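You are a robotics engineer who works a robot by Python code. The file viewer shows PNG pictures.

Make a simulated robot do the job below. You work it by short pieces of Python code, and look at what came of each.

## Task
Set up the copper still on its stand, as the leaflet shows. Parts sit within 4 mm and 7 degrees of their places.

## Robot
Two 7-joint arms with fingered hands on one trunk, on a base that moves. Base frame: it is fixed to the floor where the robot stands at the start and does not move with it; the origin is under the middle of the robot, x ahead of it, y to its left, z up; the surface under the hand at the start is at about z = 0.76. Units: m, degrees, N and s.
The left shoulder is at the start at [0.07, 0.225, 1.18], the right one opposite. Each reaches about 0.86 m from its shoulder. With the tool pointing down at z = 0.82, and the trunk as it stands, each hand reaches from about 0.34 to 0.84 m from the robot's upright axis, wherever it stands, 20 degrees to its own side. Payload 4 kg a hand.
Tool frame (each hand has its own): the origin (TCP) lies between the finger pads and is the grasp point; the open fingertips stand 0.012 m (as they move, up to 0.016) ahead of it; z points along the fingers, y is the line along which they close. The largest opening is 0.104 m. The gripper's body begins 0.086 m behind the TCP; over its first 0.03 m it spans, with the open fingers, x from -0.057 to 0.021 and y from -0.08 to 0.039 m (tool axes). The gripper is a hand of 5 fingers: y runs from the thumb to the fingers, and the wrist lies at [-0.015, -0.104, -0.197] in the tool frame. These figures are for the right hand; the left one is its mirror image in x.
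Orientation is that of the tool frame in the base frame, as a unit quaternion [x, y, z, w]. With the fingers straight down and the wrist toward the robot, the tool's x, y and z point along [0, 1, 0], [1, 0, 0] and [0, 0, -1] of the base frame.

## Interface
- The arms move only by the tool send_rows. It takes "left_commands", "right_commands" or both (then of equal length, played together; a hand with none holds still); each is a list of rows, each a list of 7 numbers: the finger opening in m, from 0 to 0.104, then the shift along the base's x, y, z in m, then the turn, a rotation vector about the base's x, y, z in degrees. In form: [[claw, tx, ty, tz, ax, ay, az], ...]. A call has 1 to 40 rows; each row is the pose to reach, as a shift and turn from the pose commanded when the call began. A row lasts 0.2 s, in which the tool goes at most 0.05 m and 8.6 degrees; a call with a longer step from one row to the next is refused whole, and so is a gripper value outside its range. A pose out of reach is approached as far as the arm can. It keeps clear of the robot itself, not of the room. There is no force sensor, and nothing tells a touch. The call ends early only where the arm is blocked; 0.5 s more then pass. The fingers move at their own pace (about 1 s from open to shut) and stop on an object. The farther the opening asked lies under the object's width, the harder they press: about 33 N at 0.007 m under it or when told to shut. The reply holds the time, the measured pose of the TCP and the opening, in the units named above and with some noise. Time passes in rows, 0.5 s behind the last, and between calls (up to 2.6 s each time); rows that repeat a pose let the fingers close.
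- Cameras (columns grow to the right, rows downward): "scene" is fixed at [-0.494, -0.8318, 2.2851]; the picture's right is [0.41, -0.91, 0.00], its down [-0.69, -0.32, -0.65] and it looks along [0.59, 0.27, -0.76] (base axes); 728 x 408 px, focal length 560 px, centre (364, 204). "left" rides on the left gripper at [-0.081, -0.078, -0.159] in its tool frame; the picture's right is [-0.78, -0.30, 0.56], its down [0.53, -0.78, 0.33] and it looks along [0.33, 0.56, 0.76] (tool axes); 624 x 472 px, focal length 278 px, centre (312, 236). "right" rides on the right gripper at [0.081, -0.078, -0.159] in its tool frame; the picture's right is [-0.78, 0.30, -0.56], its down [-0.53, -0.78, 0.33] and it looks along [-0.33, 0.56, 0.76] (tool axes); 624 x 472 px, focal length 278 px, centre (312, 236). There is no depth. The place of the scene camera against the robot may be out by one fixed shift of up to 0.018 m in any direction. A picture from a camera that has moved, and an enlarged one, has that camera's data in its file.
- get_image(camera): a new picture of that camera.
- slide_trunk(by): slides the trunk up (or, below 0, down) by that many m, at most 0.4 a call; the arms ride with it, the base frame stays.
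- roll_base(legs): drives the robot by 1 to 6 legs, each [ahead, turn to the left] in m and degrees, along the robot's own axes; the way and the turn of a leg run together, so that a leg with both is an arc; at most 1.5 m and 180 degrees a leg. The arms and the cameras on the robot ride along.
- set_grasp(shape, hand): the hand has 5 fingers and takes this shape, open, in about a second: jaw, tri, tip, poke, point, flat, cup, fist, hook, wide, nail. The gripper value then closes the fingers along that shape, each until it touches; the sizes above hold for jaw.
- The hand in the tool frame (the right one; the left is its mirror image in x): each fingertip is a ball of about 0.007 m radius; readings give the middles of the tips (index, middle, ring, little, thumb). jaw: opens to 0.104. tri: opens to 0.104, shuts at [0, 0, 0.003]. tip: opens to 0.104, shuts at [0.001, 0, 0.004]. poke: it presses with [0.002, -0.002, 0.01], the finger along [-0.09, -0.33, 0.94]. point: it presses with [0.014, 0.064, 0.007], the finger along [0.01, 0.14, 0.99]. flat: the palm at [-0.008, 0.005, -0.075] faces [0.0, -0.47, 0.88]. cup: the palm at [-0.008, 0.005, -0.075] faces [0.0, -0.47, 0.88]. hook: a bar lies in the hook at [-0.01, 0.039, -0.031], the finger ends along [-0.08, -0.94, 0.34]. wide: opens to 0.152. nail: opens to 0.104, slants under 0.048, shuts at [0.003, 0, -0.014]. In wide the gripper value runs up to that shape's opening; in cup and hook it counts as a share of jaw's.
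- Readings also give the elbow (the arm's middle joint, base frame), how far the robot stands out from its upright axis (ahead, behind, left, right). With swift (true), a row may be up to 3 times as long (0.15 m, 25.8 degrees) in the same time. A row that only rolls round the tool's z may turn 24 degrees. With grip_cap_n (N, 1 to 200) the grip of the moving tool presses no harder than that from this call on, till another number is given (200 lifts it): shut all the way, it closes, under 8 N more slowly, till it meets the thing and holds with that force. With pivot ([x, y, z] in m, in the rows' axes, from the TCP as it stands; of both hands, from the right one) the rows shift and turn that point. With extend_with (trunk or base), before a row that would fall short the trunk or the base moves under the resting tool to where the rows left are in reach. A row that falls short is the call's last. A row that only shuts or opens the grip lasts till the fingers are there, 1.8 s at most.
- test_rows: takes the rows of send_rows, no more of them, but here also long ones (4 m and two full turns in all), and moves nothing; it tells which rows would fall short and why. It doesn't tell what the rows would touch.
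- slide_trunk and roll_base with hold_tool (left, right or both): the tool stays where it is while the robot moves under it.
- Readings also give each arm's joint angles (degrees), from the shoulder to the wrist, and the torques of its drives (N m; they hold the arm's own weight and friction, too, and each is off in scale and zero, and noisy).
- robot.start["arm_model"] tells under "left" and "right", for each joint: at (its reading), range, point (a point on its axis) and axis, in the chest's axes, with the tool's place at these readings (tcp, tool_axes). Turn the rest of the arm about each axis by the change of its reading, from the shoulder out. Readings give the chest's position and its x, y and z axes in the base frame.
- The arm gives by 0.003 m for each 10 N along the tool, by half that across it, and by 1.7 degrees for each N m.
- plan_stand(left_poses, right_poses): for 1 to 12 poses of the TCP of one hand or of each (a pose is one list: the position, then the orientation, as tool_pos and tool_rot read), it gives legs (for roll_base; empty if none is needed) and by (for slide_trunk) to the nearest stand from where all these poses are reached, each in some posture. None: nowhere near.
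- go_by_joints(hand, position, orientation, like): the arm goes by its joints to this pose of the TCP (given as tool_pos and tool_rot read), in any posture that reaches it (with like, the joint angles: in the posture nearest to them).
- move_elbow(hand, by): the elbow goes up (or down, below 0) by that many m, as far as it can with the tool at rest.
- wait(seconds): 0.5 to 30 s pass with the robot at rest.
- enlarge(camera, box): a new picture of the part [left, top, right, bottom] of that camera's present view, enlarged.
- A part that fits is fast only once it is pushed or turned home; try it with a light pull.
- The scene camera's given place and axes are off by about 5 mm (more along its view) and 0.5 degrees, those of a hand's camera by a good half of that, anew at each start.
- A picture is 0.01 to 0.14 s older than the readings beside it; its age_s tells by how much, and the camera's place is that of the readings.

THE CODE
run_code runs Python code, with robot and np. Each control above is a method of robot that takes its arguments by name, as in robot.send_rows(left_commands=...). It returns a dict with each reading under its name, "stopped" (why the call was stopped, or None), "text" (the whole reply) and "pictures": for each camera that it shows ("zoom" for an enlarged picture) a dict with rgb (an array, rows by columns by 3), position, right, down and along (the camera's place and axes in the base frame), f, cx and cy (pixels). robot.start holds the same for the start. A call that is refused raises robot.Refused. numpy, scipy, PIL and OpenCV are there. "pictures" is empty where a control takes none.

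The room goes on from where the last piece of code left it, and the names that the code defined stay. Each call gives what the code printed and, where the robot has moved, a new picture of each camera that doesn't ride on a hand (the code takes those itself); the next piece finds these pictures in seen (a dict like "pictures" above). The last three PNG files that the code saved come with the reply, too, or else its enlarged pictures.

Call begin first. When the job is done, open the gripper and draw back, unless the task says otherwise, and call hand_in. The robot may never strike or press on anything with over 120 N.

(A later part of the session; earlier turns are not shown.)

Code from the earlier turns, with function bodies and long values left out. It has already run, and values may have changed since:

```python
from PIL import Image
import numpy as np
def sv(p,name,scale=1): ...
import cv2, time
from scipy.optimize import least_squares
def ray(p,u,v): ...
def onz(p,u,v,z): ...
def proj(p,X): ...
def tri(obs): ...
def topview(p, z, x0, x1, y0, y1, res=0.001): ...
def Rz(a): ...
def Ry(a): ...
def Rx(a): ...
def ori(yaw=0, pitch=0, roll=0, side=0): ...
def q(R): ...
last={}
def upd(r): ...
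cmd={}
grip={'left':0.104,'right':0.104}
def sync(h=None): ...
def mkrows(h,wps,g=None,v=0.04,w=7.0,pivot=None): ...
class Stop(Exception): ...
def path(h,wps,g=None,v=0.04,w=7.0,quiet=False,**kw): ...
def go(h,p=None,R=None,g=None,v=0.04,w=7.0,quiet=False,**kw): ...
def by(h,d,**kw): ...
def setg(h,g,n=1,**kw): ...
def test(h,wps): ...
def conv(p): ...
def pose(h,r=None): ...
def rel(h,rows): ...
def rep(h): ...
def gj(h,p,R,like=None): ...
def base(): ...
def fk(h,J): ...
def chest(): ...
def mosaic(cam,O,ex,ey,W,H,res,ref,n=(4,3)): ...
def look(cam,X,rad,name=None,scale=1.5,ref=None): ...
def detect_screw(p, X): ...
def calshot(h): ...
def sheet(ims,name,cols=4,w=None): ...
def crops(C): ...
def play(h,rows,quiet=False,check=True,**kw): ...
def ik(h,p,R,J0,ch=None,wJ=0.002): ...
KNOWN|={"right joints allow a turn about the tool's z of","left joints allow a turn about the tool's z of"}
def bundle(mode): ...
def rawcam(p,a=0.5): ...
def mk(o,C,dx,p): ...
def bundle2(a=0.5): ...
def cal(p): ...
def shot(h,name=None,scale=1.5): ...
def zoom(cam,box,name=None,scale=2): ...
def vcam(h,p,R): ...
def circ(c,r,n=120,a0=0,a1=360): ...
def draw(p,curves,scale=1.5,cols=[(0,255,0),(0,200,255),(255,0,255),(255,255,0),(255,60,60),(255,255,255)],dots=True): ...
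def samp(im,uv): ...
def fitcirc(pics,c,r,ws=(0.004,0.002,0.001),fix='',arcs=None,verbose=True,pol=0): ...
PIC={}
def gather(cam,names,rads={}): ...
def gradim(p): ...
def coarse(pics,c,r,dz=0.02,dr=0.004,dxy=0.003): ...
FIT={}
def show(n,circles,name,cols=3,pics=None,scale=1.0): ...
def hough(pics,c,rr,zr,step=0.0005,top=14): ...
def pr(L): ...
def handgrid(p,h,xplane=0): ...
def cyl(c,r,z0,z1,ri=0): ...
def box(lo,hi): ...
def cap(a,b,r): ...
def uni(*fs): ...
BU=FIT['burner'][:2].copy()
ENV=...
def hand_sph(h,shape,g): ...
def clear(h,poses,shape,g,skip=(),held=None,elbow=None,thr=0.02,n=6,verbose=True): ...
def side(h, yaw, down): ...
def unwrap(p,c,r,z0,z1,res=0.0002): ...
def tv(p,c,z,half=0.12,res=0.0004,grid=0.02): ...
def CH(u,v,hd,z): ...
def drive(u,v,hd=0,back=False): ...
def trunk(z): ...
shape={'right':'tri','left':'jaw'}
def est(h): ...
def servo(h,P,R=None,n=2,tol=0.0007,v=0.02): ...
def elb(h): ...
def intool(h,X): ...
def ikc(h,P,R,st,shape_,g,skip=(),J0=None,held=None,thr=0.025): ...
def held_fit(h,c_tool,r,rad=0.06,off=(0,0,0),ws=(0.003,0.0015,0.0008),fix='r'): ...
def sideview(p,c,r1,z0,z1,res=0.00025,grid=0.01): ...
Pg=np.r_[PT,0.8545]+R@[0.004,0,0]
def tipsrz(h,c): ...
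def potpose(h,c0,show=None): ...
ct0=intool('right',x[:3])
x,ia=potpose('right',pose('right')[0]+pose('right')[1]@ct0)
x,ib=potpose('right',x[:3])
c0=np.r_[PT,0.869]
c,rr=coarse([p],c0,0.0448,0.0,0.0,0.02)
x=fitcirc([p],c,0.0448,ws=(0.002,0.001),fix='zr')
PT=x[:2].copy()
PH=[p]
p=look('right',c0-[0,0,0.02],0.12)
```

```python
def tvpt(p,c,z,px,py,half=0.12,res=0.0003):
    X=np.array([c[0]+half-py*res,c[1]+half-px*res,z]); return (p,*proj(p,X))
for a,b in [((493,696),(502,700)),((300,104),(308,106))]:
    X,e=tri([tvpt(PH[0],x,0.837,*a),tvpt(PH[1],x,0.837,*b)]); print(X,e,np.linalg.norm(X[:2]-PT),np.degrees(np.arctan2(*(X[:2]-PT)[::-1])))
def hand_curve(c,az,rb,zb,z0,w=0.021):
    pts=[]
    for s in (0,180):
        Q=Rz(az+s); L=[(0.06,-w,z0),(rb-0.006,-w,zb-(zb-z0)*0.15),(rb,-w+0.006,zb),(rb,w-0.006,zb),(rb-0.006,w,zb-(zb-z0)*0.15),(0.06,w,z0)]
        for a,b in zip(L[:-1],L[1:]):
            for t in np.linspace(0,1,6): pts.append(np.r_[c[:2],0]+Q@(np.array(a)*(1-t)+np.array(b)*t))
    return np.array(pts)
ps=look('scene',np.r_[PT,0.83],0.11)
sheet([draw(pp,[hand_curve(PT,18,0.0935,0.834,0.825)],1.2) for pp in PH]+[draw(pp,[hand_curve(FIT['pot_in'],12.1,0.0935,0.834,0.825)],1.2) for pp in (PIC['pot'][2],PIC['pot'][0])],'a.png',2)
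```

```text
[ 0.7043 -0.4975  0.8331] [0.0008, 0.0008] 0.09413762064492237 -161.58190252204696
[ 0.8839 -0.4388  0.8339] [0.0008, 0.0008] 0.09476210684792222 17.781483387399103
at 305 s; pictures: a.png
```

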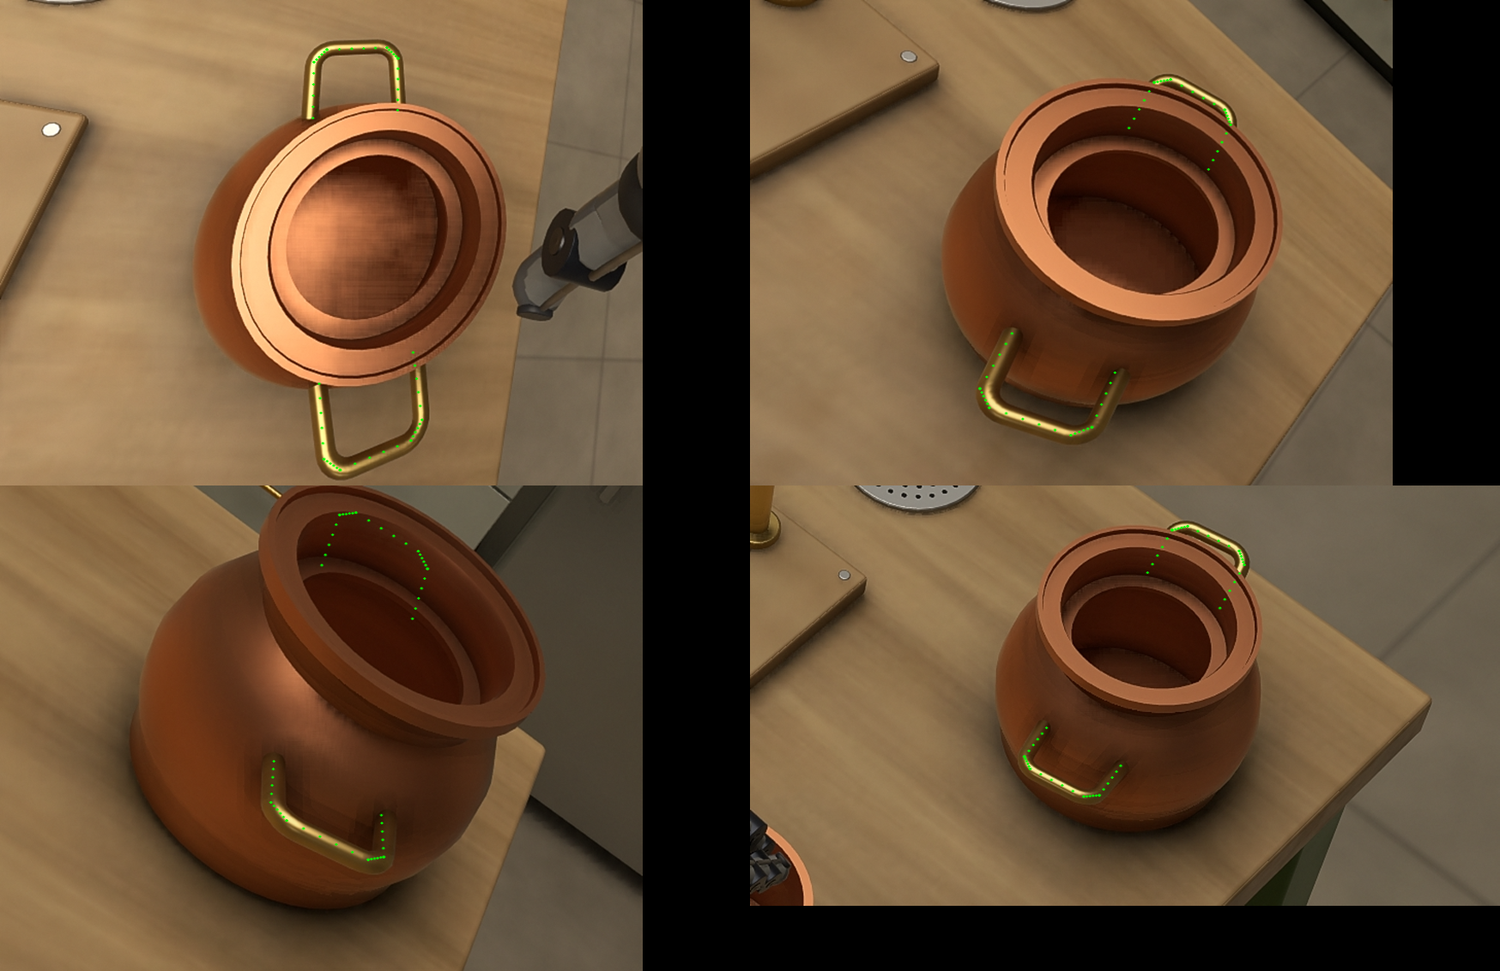

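```python
PT=np.array([0.7940,-0.4681]); AZ=18.1
def pot_env(c,zb):
    d=zb-0.76
    return uni(cyl(c,0.069,0.76+d,0.812+d),cyl(c,0.065,0.76+d,0.825+d),cyl(c,0.057,0.76+d,0.836+d),cyl(c,0.047,0.76+d,0.871+d),cyl(c,0.057,0.864+d,0.871+d))
ENV['pot']=pot_env(PT,0.76)
def potgrips(c,az,zb):
    d=zb-0.76; Q=Rz(az); c3=np.r_[c[:2],0]
    Rr=ori(az,18); Pr=c3+Q@[-0.0945,0,0.8335+d]+Rr@[0,0,0.001]
    Rl=ori(az-90,0); Pl=c3+Q@[0.083,0,0.830+d]
    return (Pl,Rl),(Pr,Rr)
JL=[45,10,-45,70,30,-70,10]
for st,c,az,zb in [((0.26,-0.17,-30,1.28),PT,AZ,0.76),((0.26,-0.17,-30,1.28),PT,AZ,0.995),((0.2,-0.17,-35,1.25),PT,AZ,0.76),((0.26,-0.17,20,1.33),BU,90,0.995),((0.26,-0.17,20,1.33),BU,90,0.8175),((0.2,-0.17,25,1.3),BU,90,0.995),((0.2,-0.17,25,1.3),BU,90,0.8175)]:
    (Pl,Rl),(Pr,Rr)=potgrips(c,az,zb); ENV['pot']=pot_env(c,zb); print(st,az,zb)
    ikc('left',Pl,Rl,st,'tip',0.07,J0=JL,thr=0.04); ikc('right',Pr,Rr,st,'tip',0.022,thr=0.04)
ENV['pot']=pot_env(PT,0.76)
(Pl,Rl),(Pr,Rr)=potgrips(PT,AZ,0.76)
def sphw(h,P,R,sh,g): A=hand_sph(h,sh,g); return P+A[:,:3]@R.T,A[:,3]
a,ra=sphw('left',Pl,Rl,'tip',0.07); b,rb=sphw('right',Pr,Rr,'tip',0.03)
print('hand-hand',(np.linalg.norm(a[:,None]-b[None],axis=2)-ra[:,None]-rb[None]).min())
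```

```text
(0.26, -0.17, -30, 1.28) 18.1 0.76
  J [ 45.  10. -41.  53.  47. -52. -23.] e 0.0 0.0 elb [ 0.6652 -0.0947  1.0604] clear: ring 32mm @0.00 [1000 1000 1000], post 22mm @0.00 [1000 1000 1000], pot 21mm @0.00 [-1 44 -2]
  J [ 22.  27. -41.  89.  51. -36. -21.] e 0.0 0.0 elb [ 0.2473 -0.581   1.0066] clear: pot 2mm @0.00 [  5  37 -27]
(0.26, -0.17, -30, 1.28) 18.1 0.995
  J [ 60.  14. -36.  74.  49. -81.  -8.] e 0.0 0.0 elb [ 0.7158 -0.0939  1.1305] clear: pot 21mm @0.00 [-1 44 -2]
  J [ 37.  28. -31. 113.  51. -70.  -1.] e 0.0 0.0 elb [ 0.3028 -0.6219  1.0546] clear: pot 2mm @0.00 [  5  37 -27]
(0.2, -0.17, -35, 1.25) 18.1 0.76
  J [ 50.  14. -34.  46.  52. -55. -30.] e 0.0 0.0 elb [ 0.638  -0.118   1.0564] clear: ring 30mm @0.00 [1000 1000 1000], post 22mm @0.00 [1000 1000 1000], pot 21mm @0.00 [-1 44 -2]
  J [ 32.  13. -41.  76.  52. -43. -28.] e 0.0 0.0 elb [ 0.2464 -0.549   0.983 ] clear: pot 2mm @0.00 [  5  37 -27]
(0.26, -0.17, 20, 1.33) 90 0.995
  J [ 40.  14. -42. 111.  22. -96.  31.] e 0.0 0.0 elb [0.4307 0.2015 1.0898] clear: pot 21mm @0.00 [-1 44 -2]
  J [ 19.  36. -13. 115.  79. -75. -36.] e 0.0 0.0 elb [ 0.5669 -0.501   1.0819] clear: pot 2mm @0.00 [  5  37 -27]
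(0.26, -0.17, 20, 1.33) 90 0.8175
  J [ 24.  15. -46.  95.  11. -68.  28.] e 0.0 0.0 elb [0.3614 0.1801 1.0411] clear: leaflet 39mm @0.00 [-1 44 -2], pot 21mm @0.00 [-1 44 -2]
  J [  7.  29. -17.  96.  77. -62. -63.] e 0.0 0.0 elb [ 0.5074 -0.4836  1.0432] clear: ring 13mm @0.00 [ -15  -35 -120], post 26mm @0.00 [ -15  -72 -154], pot 2mm @0.00 [  5  37 -27]
(0.2, -0.17, 25, 1.3) 90 0.995
  J [ 51.   3. -44.  92.  24. -91.  26.] e 0.0 0.0 elb [0.407  0.1804 1.1035] clear: pot 21mm @0.00 [-1 44 -2]
  J [ 23.  37.  -5. 108.  82. -82. -39.] e 0.0 0.0 elb [ 0.552  -0.4694  1.0633] clear: pot 2mm @0.00 [  5  37 -27]
(0.2, -0.17, 25, 1.3) 90 0.8175
  J [ 37.   4. -49.  79.  15. -67.  24.] e 0.0 0.0 elb [0.3524 0.1592 1.0426] clear: leaflet 39mm @0.00 [-1 44 -2], pot 21mm @0.00 [-1 44 -2]
  J [ 11.  30.  -8.  91.  79. -69. -64.] e 0.0 0.0 elb [ 0.4929 -0.4597  1.0212] clear: ring 13mm @0.00 [ -15  -35 -120], post 26mm @0.00 [ -15  -72 -154], pot 2mm @0.00 [  5  37 -27]
hand-hand 0.10338756573866441
at 305 s; pictures: none, as the robot has not moved
```

```python
def potgrips(c,az,zb):
    d=zb-0.76; Q=Rz(az); c3=np.r_[c[:2],0]
    Rr=ori(az,20); Pr=c3+Q@[-0.0945,0,0.8335+d]+Rr@[0,0,0.001]
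    Rl=ori(az-90,0); Pl=c3+Q@[0.083,0,0.830+d]
    return (Pl,Rl),(Pr,Rr)
(Pl,Rl),(Pr,Rr)=potgrips(PT,AZ,0.76)
go('right',[0.74,-0.55,1.08],v=0.03)
r=upd(robot.roll_base(legs=[[0,-35],[0.02,0]])); sync(); print(r['stopped'],base()); rep('right'); rep('left')
upd(robot.set_grasp(shape='tip',hand='left')); grip['left']=0.104; shape['left']='tip'
P=np.array([0.6,-0.62,1.06]); J,ep,er=ik('right',P,Rr,[25,30,-35,100,50,-55,-10]); print(J,ep)
gj('right',P,Rr,like=J)
setg('right',0.02,quiet=True,grip_cap_n=15); setg('left',0.072,quiet=True,grip_cap_n=15)
P=np.array([0.76,-0.2,1.14]); R=ori(-60,10); J,ep,er=ik('left',P,R,[55,15,-36,85,45,-80,0]); print(J,ep)
test('left',[(P,R)])
```

```text
right pos [ 0.7385 -0.5484  1.0822] err mm [-1.5  1.6  2.2] rot err [-0.2 -0.2  0.1] gap 0.0985 J [-9.2, 101.4, -1.2, 109.4, 84.4, -35.6, 18.7] elb [ 0.3322 -0.6777  1.3375]
None [  0.229   -0.1384 -34.2   ]
right pos [ 0.4076 -0.7872  1.0803] err mm [0. 0. 0.] rot err [0. 0. 0.] gap 0.0985 J [-9.3, 101.3, -1.1, 109.4, 84.0, -35.7, 19.3] elb [ 0.0074 -0.6496  1.3401]
left pos [0.7686 0.0545 1.1437] err mm [0. 0. 0.] rot err [0. 0. 0.] gap 0.1037 J [-44.9, 31.6, 73.3, 137.7, 83.7, -52.8, -12.3] elb [0.3644 0.267  1.0806]
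[ 33.3844  41.2903 -19.7713 102.2702  76.6463 -65.1988 -25.8079] 0.003251723113825547
right pos [ 0.5995 -0.6201  1.0597] err mm [-0.5 -0.1 -0.3] rot err [-0.4  0.2  0.1] gap 0.0985 J [35.3, 44.6, -24.2, 102.4, 78.8, -61.7, -24.9] elb [ 0.1623 -0.6394  1.0955]
[  28.7744   38.6355    2.1353  130.9679   57.2751 -100.0009   10.031 ] 0.008909099153474738
every row is in reach
left fingertips at the last pose, as now bent (base frame): [[0.643, -0.504, 1.144], [0.644, -0.448, 1.187], [0.659, -0.441, 1.194], [0.67, -0.438, 1.2], [0.631, -0.42, 1.13]]
at 320 s; pictures: scene
```

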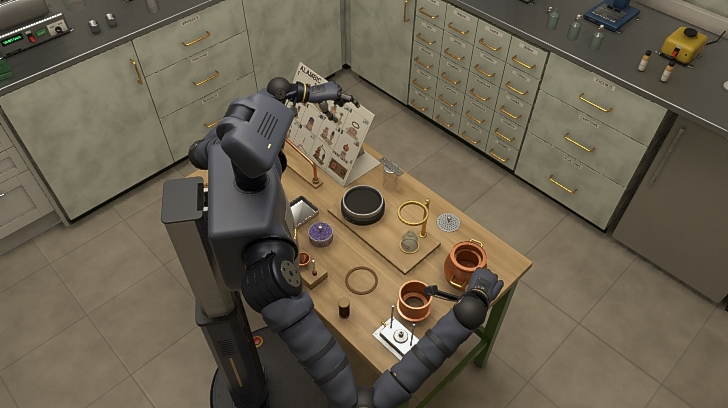

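```python
path('left',[(P,R),(Pl+[0,0,0.25],Rl),(Pl+[0,0,0.07],Rl)],v=0.03)
clear('left',[(Pl,Rl),(Pl,Rl)],'tip',0.072,elbow=elb('left')-[0,0,0.04],thr=0.05)
path('right',[(Pr+[-0.02,-0.01,0.15],Rr),(Pr-0.05*Rr[:,2],Rr)],v=0.03)
clear('right',[(Pr,Rr),(Pr,Rr)],'tip',0.02,elbow=elb('right')-[0,0,0.04],thr=0.05)
servo('left',Pl+[0,0,0.04],Rl); servo('right',Pr-0.03*Rr[:,2],Rr)
hc=hand_curve(PT,AZ,0.0945,0.8335,0.825,0.022)
pl=look('left',Pl,0.06); p=look('right',Pr,0.06)
sheet([draw(pl,[hc,Pl],1.2),draw(p,[hc,Pr],1.2)],'a.png',2)
```

```text
left pos [ 0.8785 -0.4425  0.902 ] err mm [ 5.6 -0.2  2. ] rot err [-0.   0.1 -0.2] gap 0.0709 J [52.2, 13.4, -38.5, 54.1, 49.1, -59.4, -19.9] elb [ 0.6716 -0.0916  1.0886]
clear: ring 29mm @0.00 [1000 1000 1000], post 19mm @0.00 [1000 1000 1000], pot 21mm @0.00 [-1 45 -2]
right pos [ 0.6887 -0.5047  0.8786] err mm [ 0.4 -2.  -0.9] rot err [ 0.  -0.4 -0. ] gap 0.021 J [28.8, 24.3, -40.3, 86.4, 59.4, -41.1, -27.9] elb [ 0.2238 -0.5591  1.0179]
clear: pot 4mm @0.00 [  5  36 -27], col 42mm @0.00 [  3 -40 -53], filt 42mm @0.00 [1000 1000 1000]
servo err mm [-1.4  0.2 -1. ] rot [ 0.1  0.  -0.2]
servo err mm [0.4 1.1 0.6] rot [-0.3  0.   0. ]
at 333 s; pictures: scene, a.png
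```

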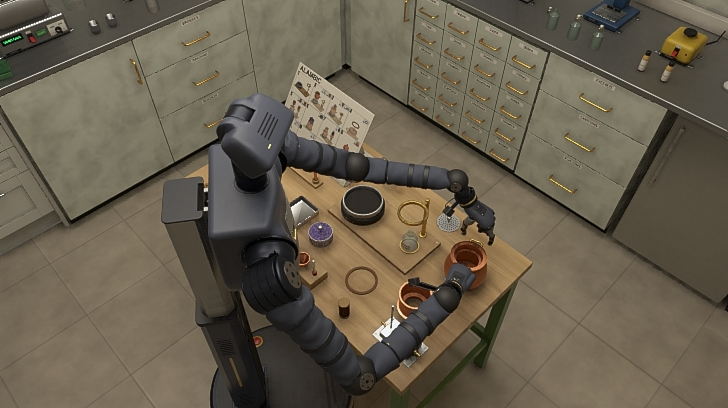

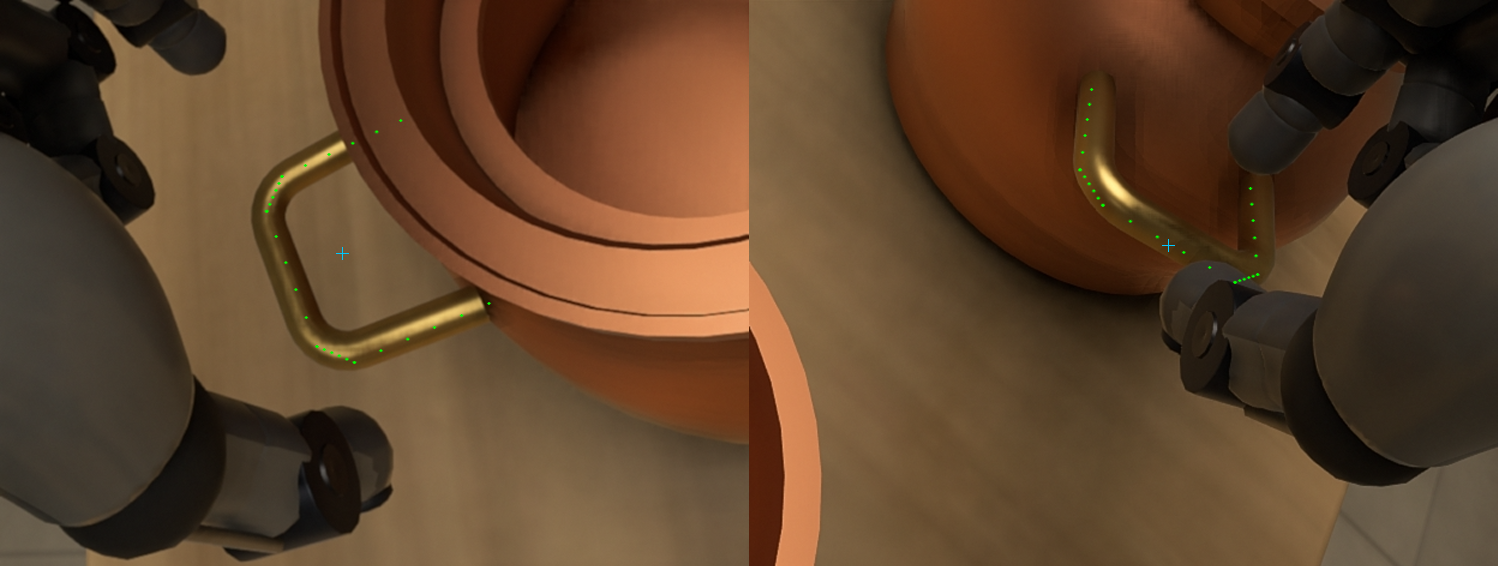

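```python
upd(robot.move_elbow(hand='left',by=0.03)); rep('left')
by('left',[0.001,0,-0.039],v=0.01); servo('left',Pl,Rl,n=1)
clear('left',[(Pl,Rl),(Pl,Rl)],'tip',0.072,elbow=elb('left'),thr=0.05)
by('right',0.03*Rr[:,2]+[0.0008,0,0],v=0.008); servo('right',Pr+[0.0008,0.0003,0.0005],Rr,n=1)
pl=look('left',Pl,0.06); p=look('right',Pr,0.06); ims=[draw(pl,[hc,Pl],1.2),draw(p,[hc,Pr],1.2)]
setg('left',0.058,quiet=True,grip_cap_n=20); setg('left',0.042); print(last['left_fingertips'])
setg('right',0.0,grip_cap_n=15); print(last['right_fingertips'])
upd(robot.wait(seconds=0.5)); rep('left'); rep('right')
pl=look('left',Pl,0.06); p=look('right',Pr,0.06); ims+=[draw(pl,[hc,Pl],1.2),draw(p,[hc,Pr],1.2)]
sheet(ims,'a.png',2); look('scene',np.r_[PT,0.85],0.13,'b.png',2);
```

```text
left pos [ 0.8713 -0.4421  0.87  ] err mm [2.  1.  2.7] rot err [0.  0.1 0. ] gap 0.0709 J [56.0, 17.2, -57.0, 50.7, 61.8, -48.5, -16.2] elb [ 0.6878 -0.0824  1.1079]
left pos [ 0.872  -0.441   0.8299] err mm [1.6 2.1 1.6] rot err [0.  0.2 0. ] gap 0.0709 J [54.2, 13.8, -55.9, 42.5, 63.6, -44.0, -22.8] elb [ 0.6748 -0.0948  1.0986]
servo err mm [-0.5 -0.9  0.5] rot [ 0.1  0.  -0.1]
clear: ring 42mm @0.00 [1000 1000 1000], post 30mm @0.00 [1000 1000 1000], pot 21mm @0.00 [-1 45 -2]
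right pos [ 0.7039 -0.4948  0.8329] err mm [-0.8  0.6 -0.1] rot err [ 0.3 -0.3  0. ] gap 0.021 J [28.9, 20.0, -42.5, 77.2, 61.1, -36.2, -34.2] elb [ 0.2426 -0.5427  1.0105]
servo err mm [0.9 0.1 0.6] rot [-0.3  0.   0.1]
left pos [ 0.8733 -0.4437  0.8297] err mm [2.6 1.  1.4] rot err [ 0.   0.3 -0.1] gap 0.0315 J [54.4, 13.3, -55.8, 41.8, 63.7, -43.9, -23.1] elb [ 0.6753 -0.0956  1.0993]
[[0.0, 0.0187, 0.0024], [0.0088, -0.0042, -0.0545], [0.025, -0.0065, -0.0616], [0.0354, -0.0078, -0.0674], [0.0001, -0.0215, 0.0024]]
right pos [ 0.7064 -0.4972  0.8333] err mm [ 0.3  0.8 -0.2] rot err [ 0.1 -0.3  0.1] gap 0.0128 J [29.2, 20.0, -42.4, 76.6, 61.8, -36.1, -34.9] elb [ 0.2449 -0.5447  1.0135]
[[0.0013, 0.01, 0.0041], [-0.0093, -0.0032, -0.0464], [-0.0259, -0.007, -0.0548], [-0.0362, -0.0086, -0.0606], [-0.0003, -0.0182, 0.0031]]
left pos [ 0.8737 -0.4437  0.8292] err mm [2.9 0.9 0.9] rot err [ 0.   0.3 -0.1] gap 0.0361 J [54.5, 13.3, -55.9, 41.6, 63.7, -43.9, -23.2] elb [ 0.6753 -0.0956  1.0993]
right pos [ 0.7055 -0.4984  0.8322] err mm [-0.5 -0.4 -1.3] rot err [ 0.1 -0.1 -0. ] gap 0.0059 J [29.2, 19.9, -42.5, 76.5, 61.9, -36.1, -35.0] elb [ 0.2417 -0.5418  1.011 ]
at 343 s; pictures: scene, a.png, b.png
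```

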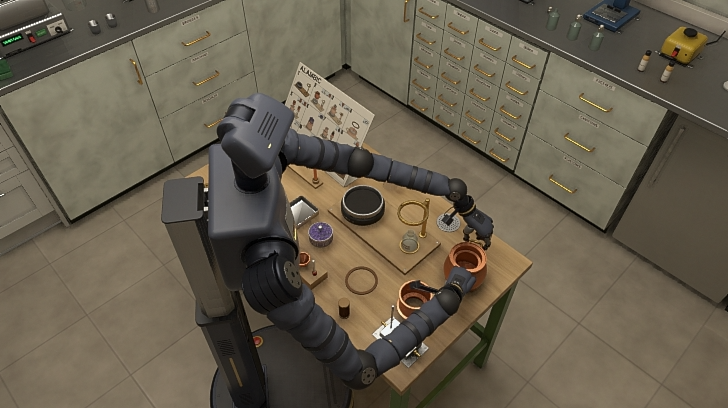

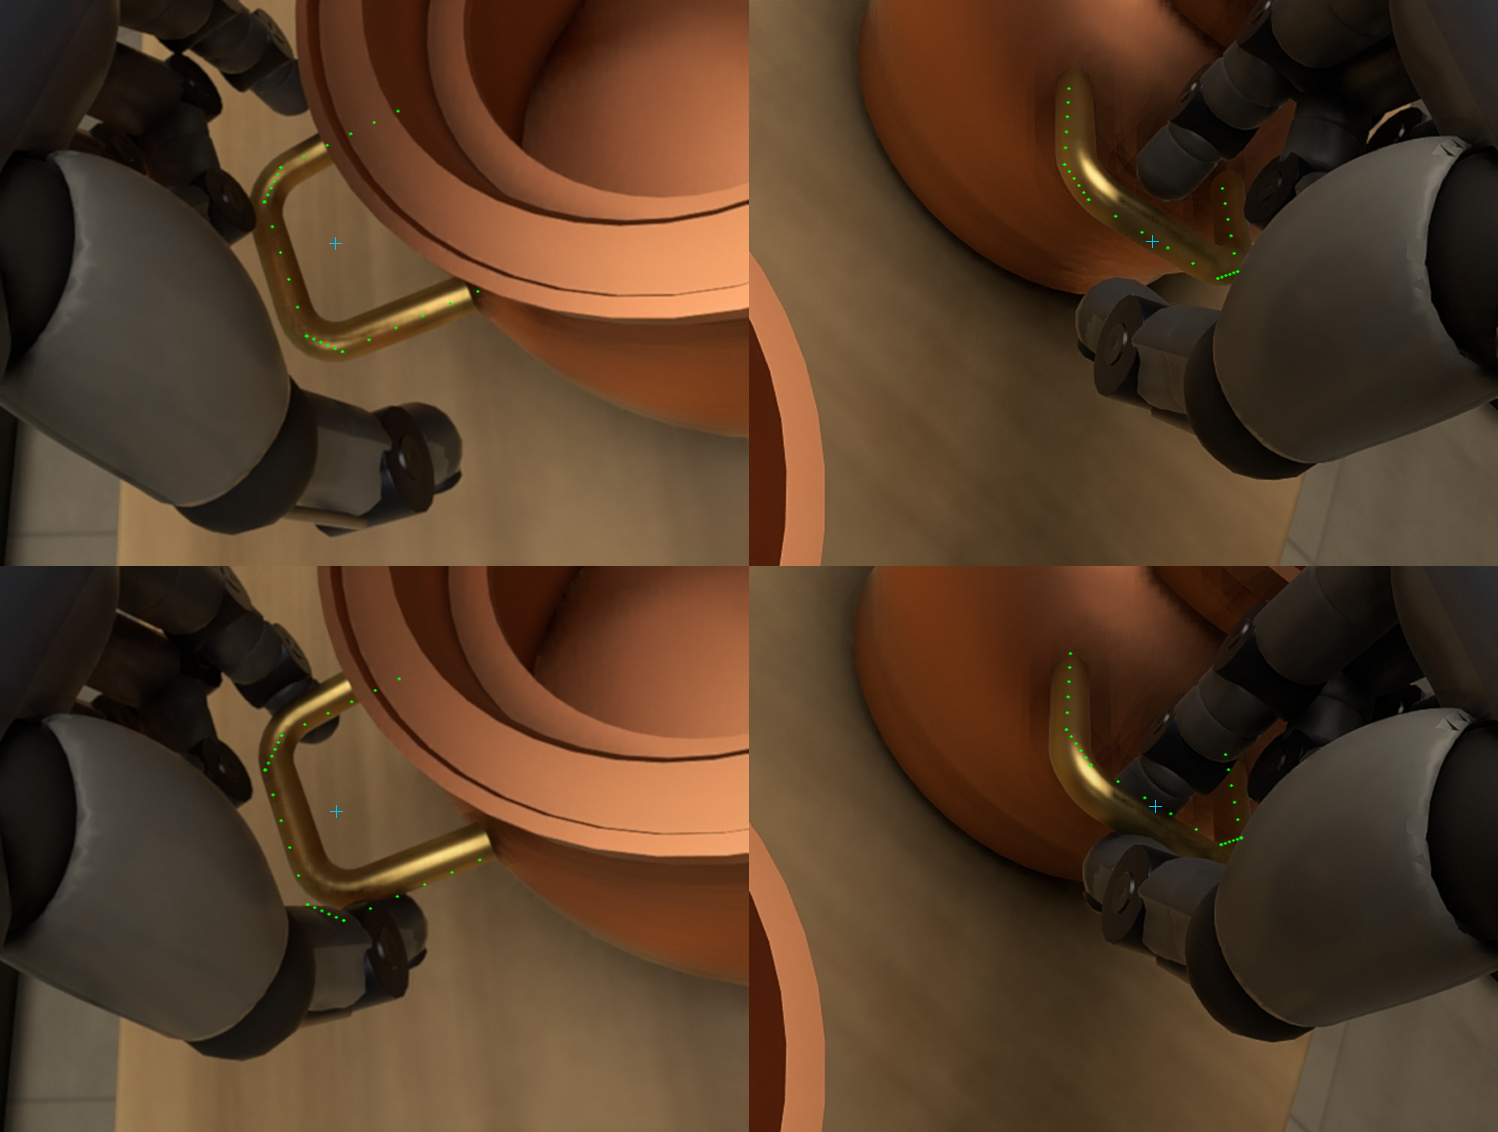

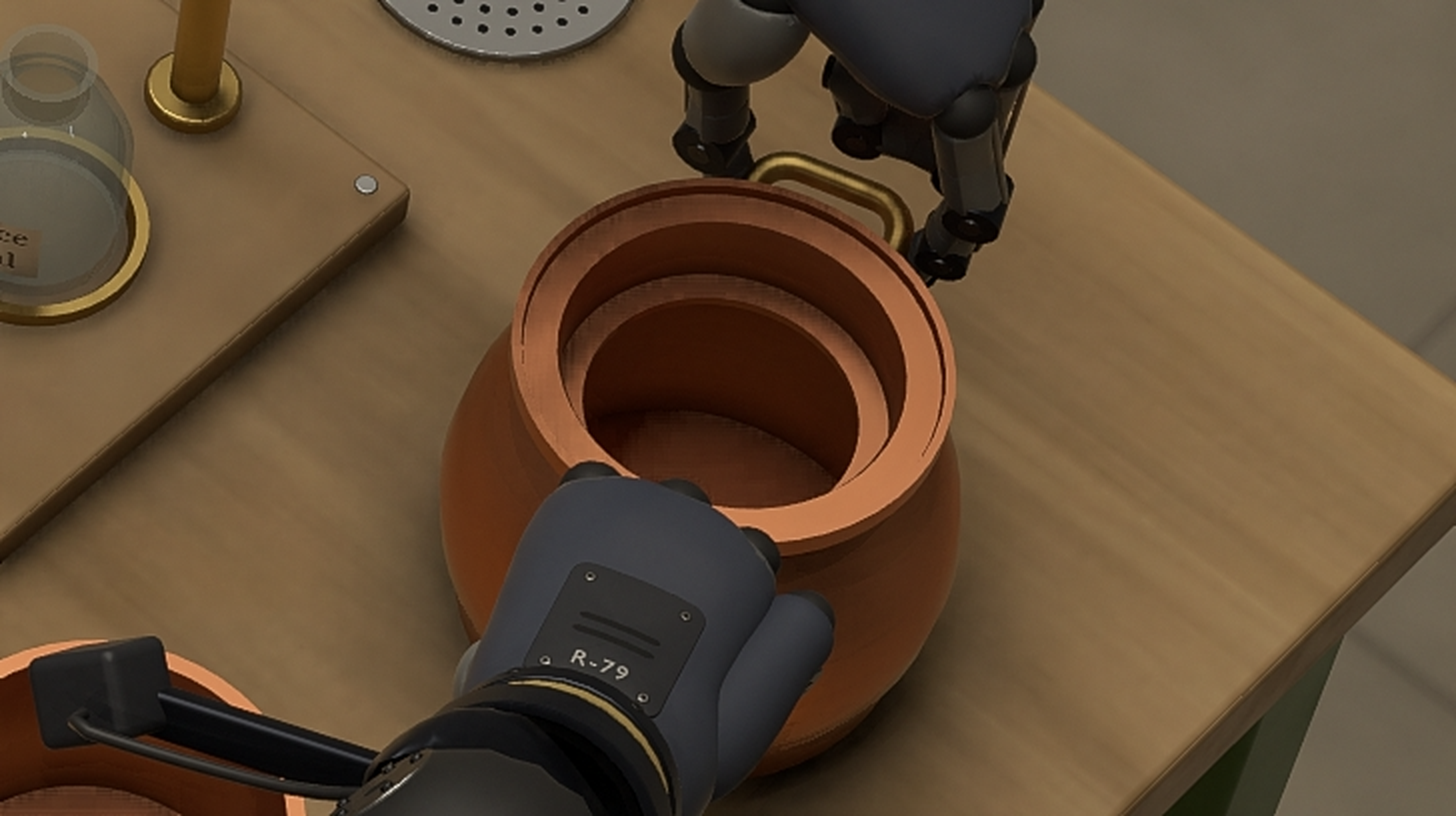

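```python
def both(dp,dyaw=0,c=None,v=0.02,w=3.0,ease=True,gl=None,gr=None):
    dp=np.array(dp,float); n=max(1,int(np.ceil(max(np.linalg.norm(dp)/v,abs(dyaw)/w)*(1.5 if ease else 1))))
    c=np.zeros(3) if c is None else np.r_[c[:2],0]
    rows={'left':[],'right':[]}
    for i in range(1,n+1):
        t=i/n
        if ease: t=t*t*(3-2*t)
        Q=Rz(dyaw*t)
        for h,g in (('left',gl),('right',gr)):
            p0,R0_=cmd[h]; rows[h].append((grip[h] if g is None else g,c+Q@(p0-c)+dp*t,Q@R0_))
    assert n<=40,n
    kw={h+'_commands':rel(h,rows[h]) for h in rows}
    t=robot.test_rows(**kw)
    if 'short' in t['text']: print(t['text']); raise Stop('unreachable')
    r=upd(robot.send_rows(**kw))
    for h in rows: cmd[h]=(rows[h][-1][1].copy(),rows[h][-1][2].copy()); grip[h]=rows[h][-1][0]
    extra=[l for l in r['text'].split('\n') if l.split(':')[0] not in KNOWN]
    if extra or r['stopped']: print('NOTE',extra,r['stopped'])
    rep('left'); rep('right')
def fitcirc3(pics,c,r,n0=(0,0,1),ws=(0.004,0.002,0.001),freer=False,verbose=True):
    # circle with free tilt
    x=np.r_[c,n0[0]/n0[2],n0[1]/n0[2],r].astype(float)
    ims=[cv2.GaussianBlur(np.asarray(p['rgb']).astype(np.float32),(0,0),0.8) for p in pics]
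    def frame(x):
        n=np.array([x[3],x[4],1.]); n/=np.linalg.norm(n); a=np.cross([0,1,0],n); a/=np.linalg.norm(a); return n,a,np.cross(n,a)
    for w in ws:
        obs=[]; n,a,b=frame(x)
        for p,im in zip(pics,ims):
            t=np.radians(np.arange(0,360,2.0)); dirs=np.cos(t)[:,None]*a+np.sin(t)[:,None]*b; ss=np.linspace(-w,w,41)
            uv=proj(p,x[:3]+dirs[:,None,:]*(x[5]+ss)[None,:,None]); g=np.linalg.norm(np.gradient(samp(im,uv),axis=1),axis=2)*np.exp(-(ss/w)**2*0.7); j=g.argmax(1); H,W=im.shape[:2]
            ok=(j>0)&(j<40)&(uv[:,20,0]>2)&(uv[:,20,0]<W-2)&(uv[:,20,1]>2)&(uv[:,20,1]<H-2)&(g.max(1)>0.25*np.median(g.max(1)))
            U=uv[np.arange(len(t)),j][ok]
            obs.append((p['position'],p['along']+p['right']*((U[:,0]-p['cx'])/p['f'])[:,None]+p['down']*((U[:,1]-p['cy'])/p['f'])[:,None]))
        def f(y):
            xx=np.r_[y,x[5]] if not freer else y; n,_,_=frame(xx); res=[]
            for o,D in obs:
                Q=o+D*(((xx[:3]-o)@n)/(D@n))[:,None]; res.append((np.linalg.norm(Q-xx[:3],axis=1)-xx[5])*1000)
            return np.concatenate(res)
        s=least_squares(f,x if freer else x[:5],loss='cauchy',f_scale=max(0.25,w*150),x_scale=[0.001]*3+[0.02]*2+([0.001] if freer else [])); x[:len(s.x)]=s.x
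    e=f(s.x); n,a,b=frame(x); t=np.radians(np.arange(0,360,6.0))
    if verbose: print('circle3',x[:3],'tilt deg',np.round(np.degrees(x[3:5]),1),'r %.4f med %.2f inl %.2f'%(x[5],np.median(abs(e)),np.mean(abs(e)<0.6)))
    return x,x[:3]+x[5]*(np.cos(t)[:,None]*a+np.sin(t)[:,None]*b)
def potcheck(c0,name='a.png',cams=('left','right','scene')):
    pics=[look(h,np.array(c0)-[0,0,0.02],0.12) for h in cams]; pics=[p for p in pics if p is not None]
    x,cv_=fitcirc3(pics,c0,0.0448,ws=(0.006,0.004,0.002,0.001)); sheet([draw(p,[cv_],1) for p in pics],name,2); return x
upd(robot.wait(seconds=1)); print(last['left_finger_gap'],last['left_fingertips'],last['right_finger_gap'],last['right_fingertips'])
x=potcheck(np.r_[PT,0.87],'a.png')
both([0,0,0.015],v=0.003); upd(robot.wait(seconds=2)); print(last['left_finger_gap'],last['left_fingertips'],last['right_finger_gap'],last['right_fingertips'])
x=potcheck(x[:3]+[0,0,0.014],'b.png')
```

```text
0.0363 [[0.0005, 0.0256, 0.004], [0.0097, -0.0034, -0.0489], [0.025, -0.0063, -0.0572], [0.0362, -0.0091, -0.0627], [0.0013, -0.0269, 0.0032]] 0.0026 [[0.0024, -0.0005, 0.0017], [-0.008, -0.0035, -0.0529], [-0.0249, -0.0077, -0.0613], [-0.0363, -0.0086, -0.0673], [0.0003, -0.0089, 0.0019]]
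circle3 [ 0.7884 -0.4696  0.8732] tilt deg [0.2 1.1] r 0.0448 med 0.18 inl 0.87
left pos [ 0.8728 -0.4434  0.8439] err mm [2.1 1.3 0.6] rot err [-0.   0.2 -0. ] gap 0.0364 J [54.8, 14.7, -56.0, 45.2, 62.5, -45.6, -20.4] elb [ 0.6747 -0.0898  1.1008]
right pos [ 0.7062 -0.4993  0.8477] err mm [ 0.2 -1.3 -0.8] rot err [ 0.2 -0.2  0. ] gap 0.0003 J [29.7, 20.6, -42.0, 78.9, 60.4, -37.8, -32.3] elb [ 0.2441 -0.5448  1.0119]
0.0364 [[0.0005, 0.0256, 0.004], [0.0097, -0.0034, -0.0489], [0.025, -0.0063, -0.0572], [0.0362, -0.0091, -0.0627], [0.0013, -0.0269, 0.0032]] 0.0003 [[0.0024, -0.0005, 0.0017], [-0.0081, -0.0024, -0.0585], [-0.0258, -0.0056, -0.0653], [-0.0368, -0.0048, -0.0705], [-0.0008, -0.0084, 0.0031]]
circle3 [ 0.7885 -0.4694  0.8876] tilt deg [0.5 2.7] r 0.0448 med 0.18 inl 0.89
at 348 s; pictures: scene, a.png, b.png
```

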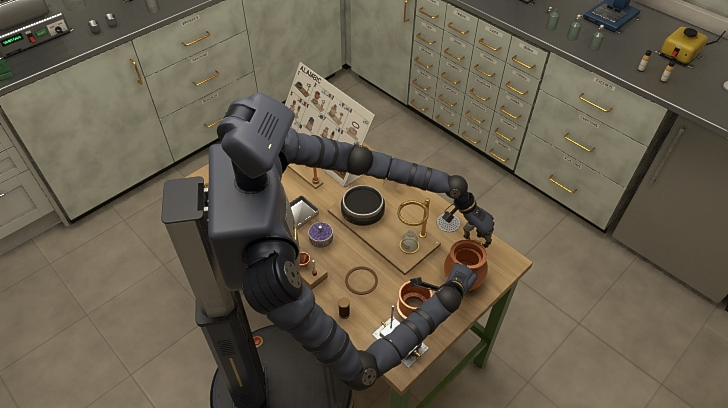

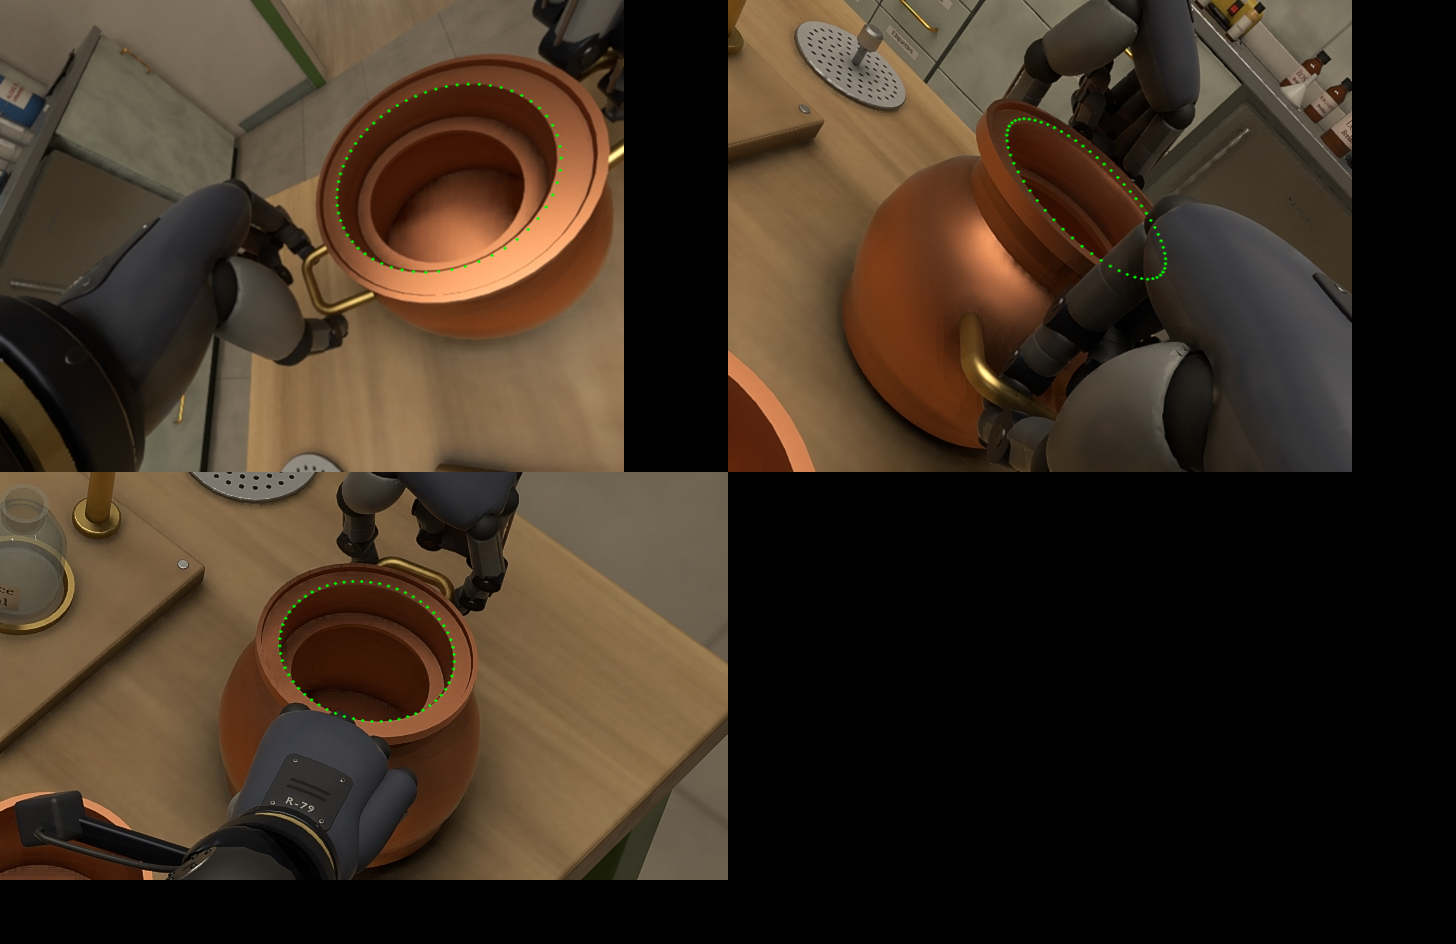

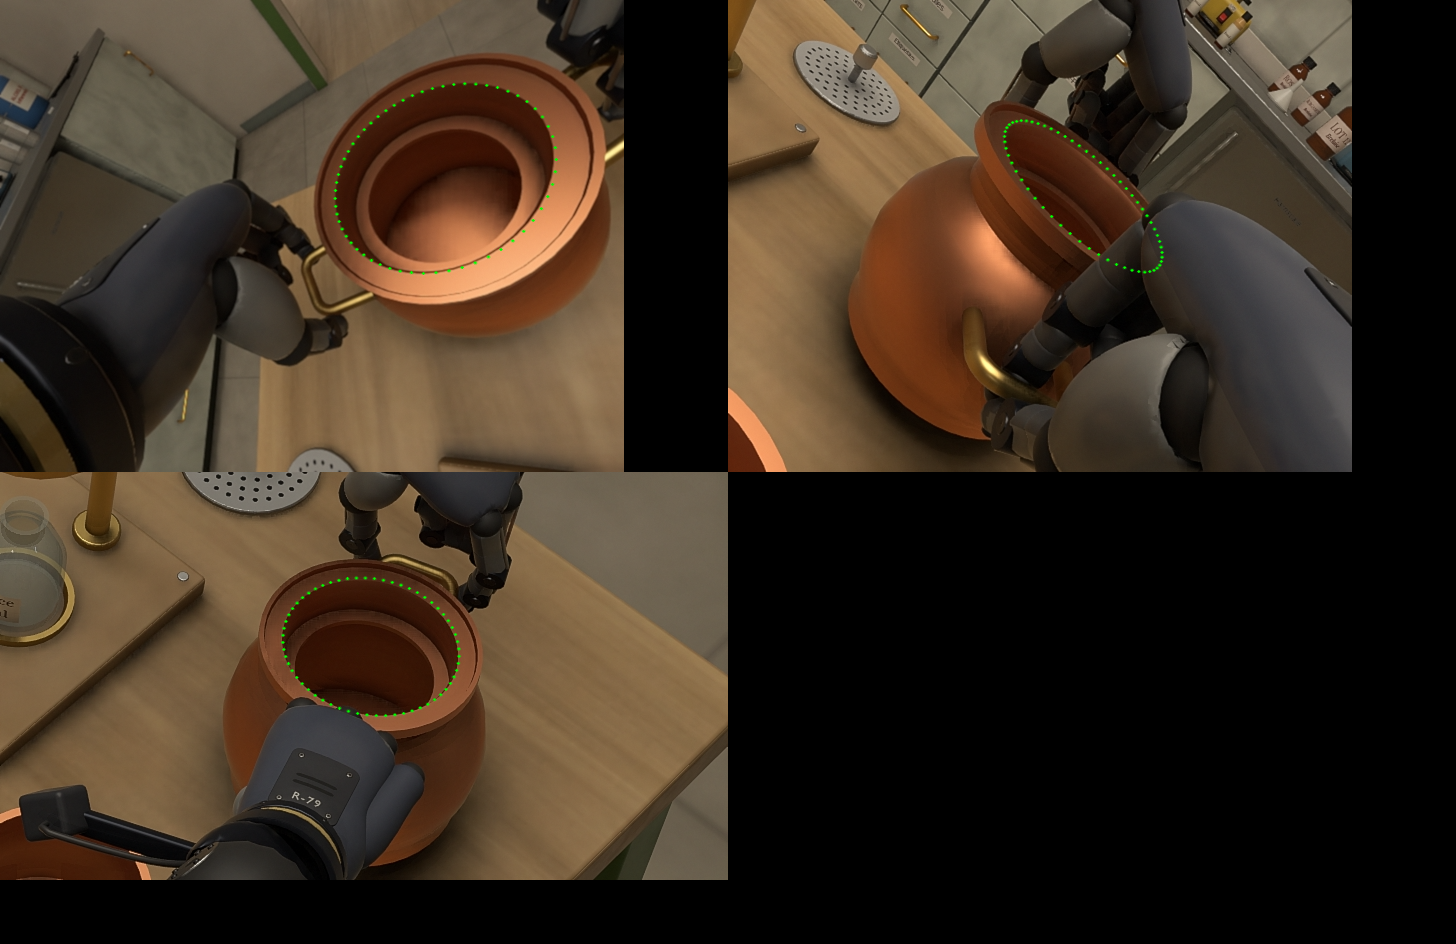

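```python
both([0,0,-0.0185],v=0.003)
setg('left',0.062,quiet=True)
ea=Rz(AZ)@[1.,0,0]
by('left',-0.009*ea,v=0.004); upd(robot.wait(seconds=0.5))
x=potcheck(np.r_[0.7885,-0.4694,0.869],'a.png'); print('left r',(est('left')[0]-x[:3])@ea,'tang',(est('left')[0]-x[:3])@Rz(AZ)@[0,1,0])
setg('left',0.038,grip_cap_n=20); upd(robot.wait(seconds=1.5)); print(last['left_finger_gap'],last['left_fingertips'],last['right_finger_gap'],last['right_fingertips'])
both([0,0,0.02],v=0.003); upd(robot.wait(seconds=3)); print(last['left_finger_gap'],last['left_fingertips'],last['right_finger_gap'],last['right_fingertips'])
x=potcheck(x[:3]+[0,0,0.02],'b.png'); print('left r',(est('left')[0]-x[:3])@ea)
pl=look('left',pose('left')[0],0.05); p=look('right',pose('right')[0],0.05); sheet([pl['rgb'],p['rgb']],'c.png',2)
```

```text
left pos [ 0.8712 -0.4428  0.8268] err mm [0.4 1.9 2. ] rot err [-0.1  0.3 -0. ] gap 0.0363 J [54.1, 13.1, -55.4, 41.4, 63.5, -43.7, -23.5] elb [ 0.6688 -0.097   1.0975]
right pos [ 0.7056 -0.4985  0.8297] err mm [-0.5 -0.4 -0.3] rot err [ 0.1 -0.3 -0.1] gap 0.0003 J [29.3, 19.7, -42.5, 75.8, 62.4, -35.6, -35.8] elb [ 0.2453 -0.5398  1.0138]
left pos [ 0.8638 -0.4452  0.8261] err mm [1.7 2.3 1.3] rot err [-0.   0.2 -0.2] gap 0.0653 J [53.3, 13.7, -56.1, 44.2, 61.7, -43.9, -20.6] elb [ 0.6695 -0.0948  1.0947]
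circle3 [ 0.7897 -0.4704  0.8712] tilt deg [0.7 1.9] r 0.0448 med 0.23 inl 0.84
left r 0.07836441731752135 tang 0.0012982175205203488
left pos [ 0.8648 -0.4439  0.825 ] err mm [2.6 3.6 0.2] rot err [-0.1  0.4 -0.1] gap 0.0338 J [53.3, 13.6, -56.0, 43.9, 61.8, -43.8, -20.7] elb [ 0.6695 -0.0948  1.0947]
0.0366 [[0.0, 0.0258, 0.0045], [0.0096, -0.0041, -0.05], [0.0254, -0.0067, -0.0574], [0.0353, -0.009, -0.0627], [-0.0003, -0.0283, 0.0036]] 0.0003 [[0.0026, -0.0008, 0.0018], [-0.0081, -0.0024, -0.0585], [-0.0258, -0.0056, -0.0653], [-0.0368, -0.0048, -0.0705], [-0.0015, -0.0091, 0.0025]]
left pos [ 0.8626 -0.4447  0.8463] err mm [0.4 2.7 1.5] rot err [ 0.   0.3 -0.2] gap 0.0374 J [54.9, 16.1, -58.7, 49.0, 62.0, -45.7, -16.3] elb [ 0.6799 -0.0836  1.0985]
right pos [ 0.7075 -0.4998  0.8501] err mm [ 1.4 -1.7  0.1] rot err [ 0.2 -0.2  0. ] gap 0.0003 J [29.8, 20.8, -41.9, 79.4, 60.1, -38.2, -31.8] elb [ 0.2461 -0.5483  1.014 ]
0.0374 [[0.0002, 0.0266, 0.0039], [0.0096, -0.0041, -0.05], [0.0254, -0.0067, -0.0574], [0.0353, -0.009, -0.0627], [0.0, -0.0293, 0.0035]] 0.0003 [[0.0026, -0.0008, 0.0018], [-0.0081, -0.0024, -0.0585], [-0.0258, -0.0056, -0.0653], [-0.0368, -0.0048, -0.0705], [-0.0017, -0.0081, 0.0018]]
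circle3 [ 0.788  -0.4673  0.8921] tilt deg [0.4 5.4] r 0.0448 med 0.21 inl 0.95
left r 0.07823386820048035
at 361 s; pictures: scene, a.png, b.png, c.png
```

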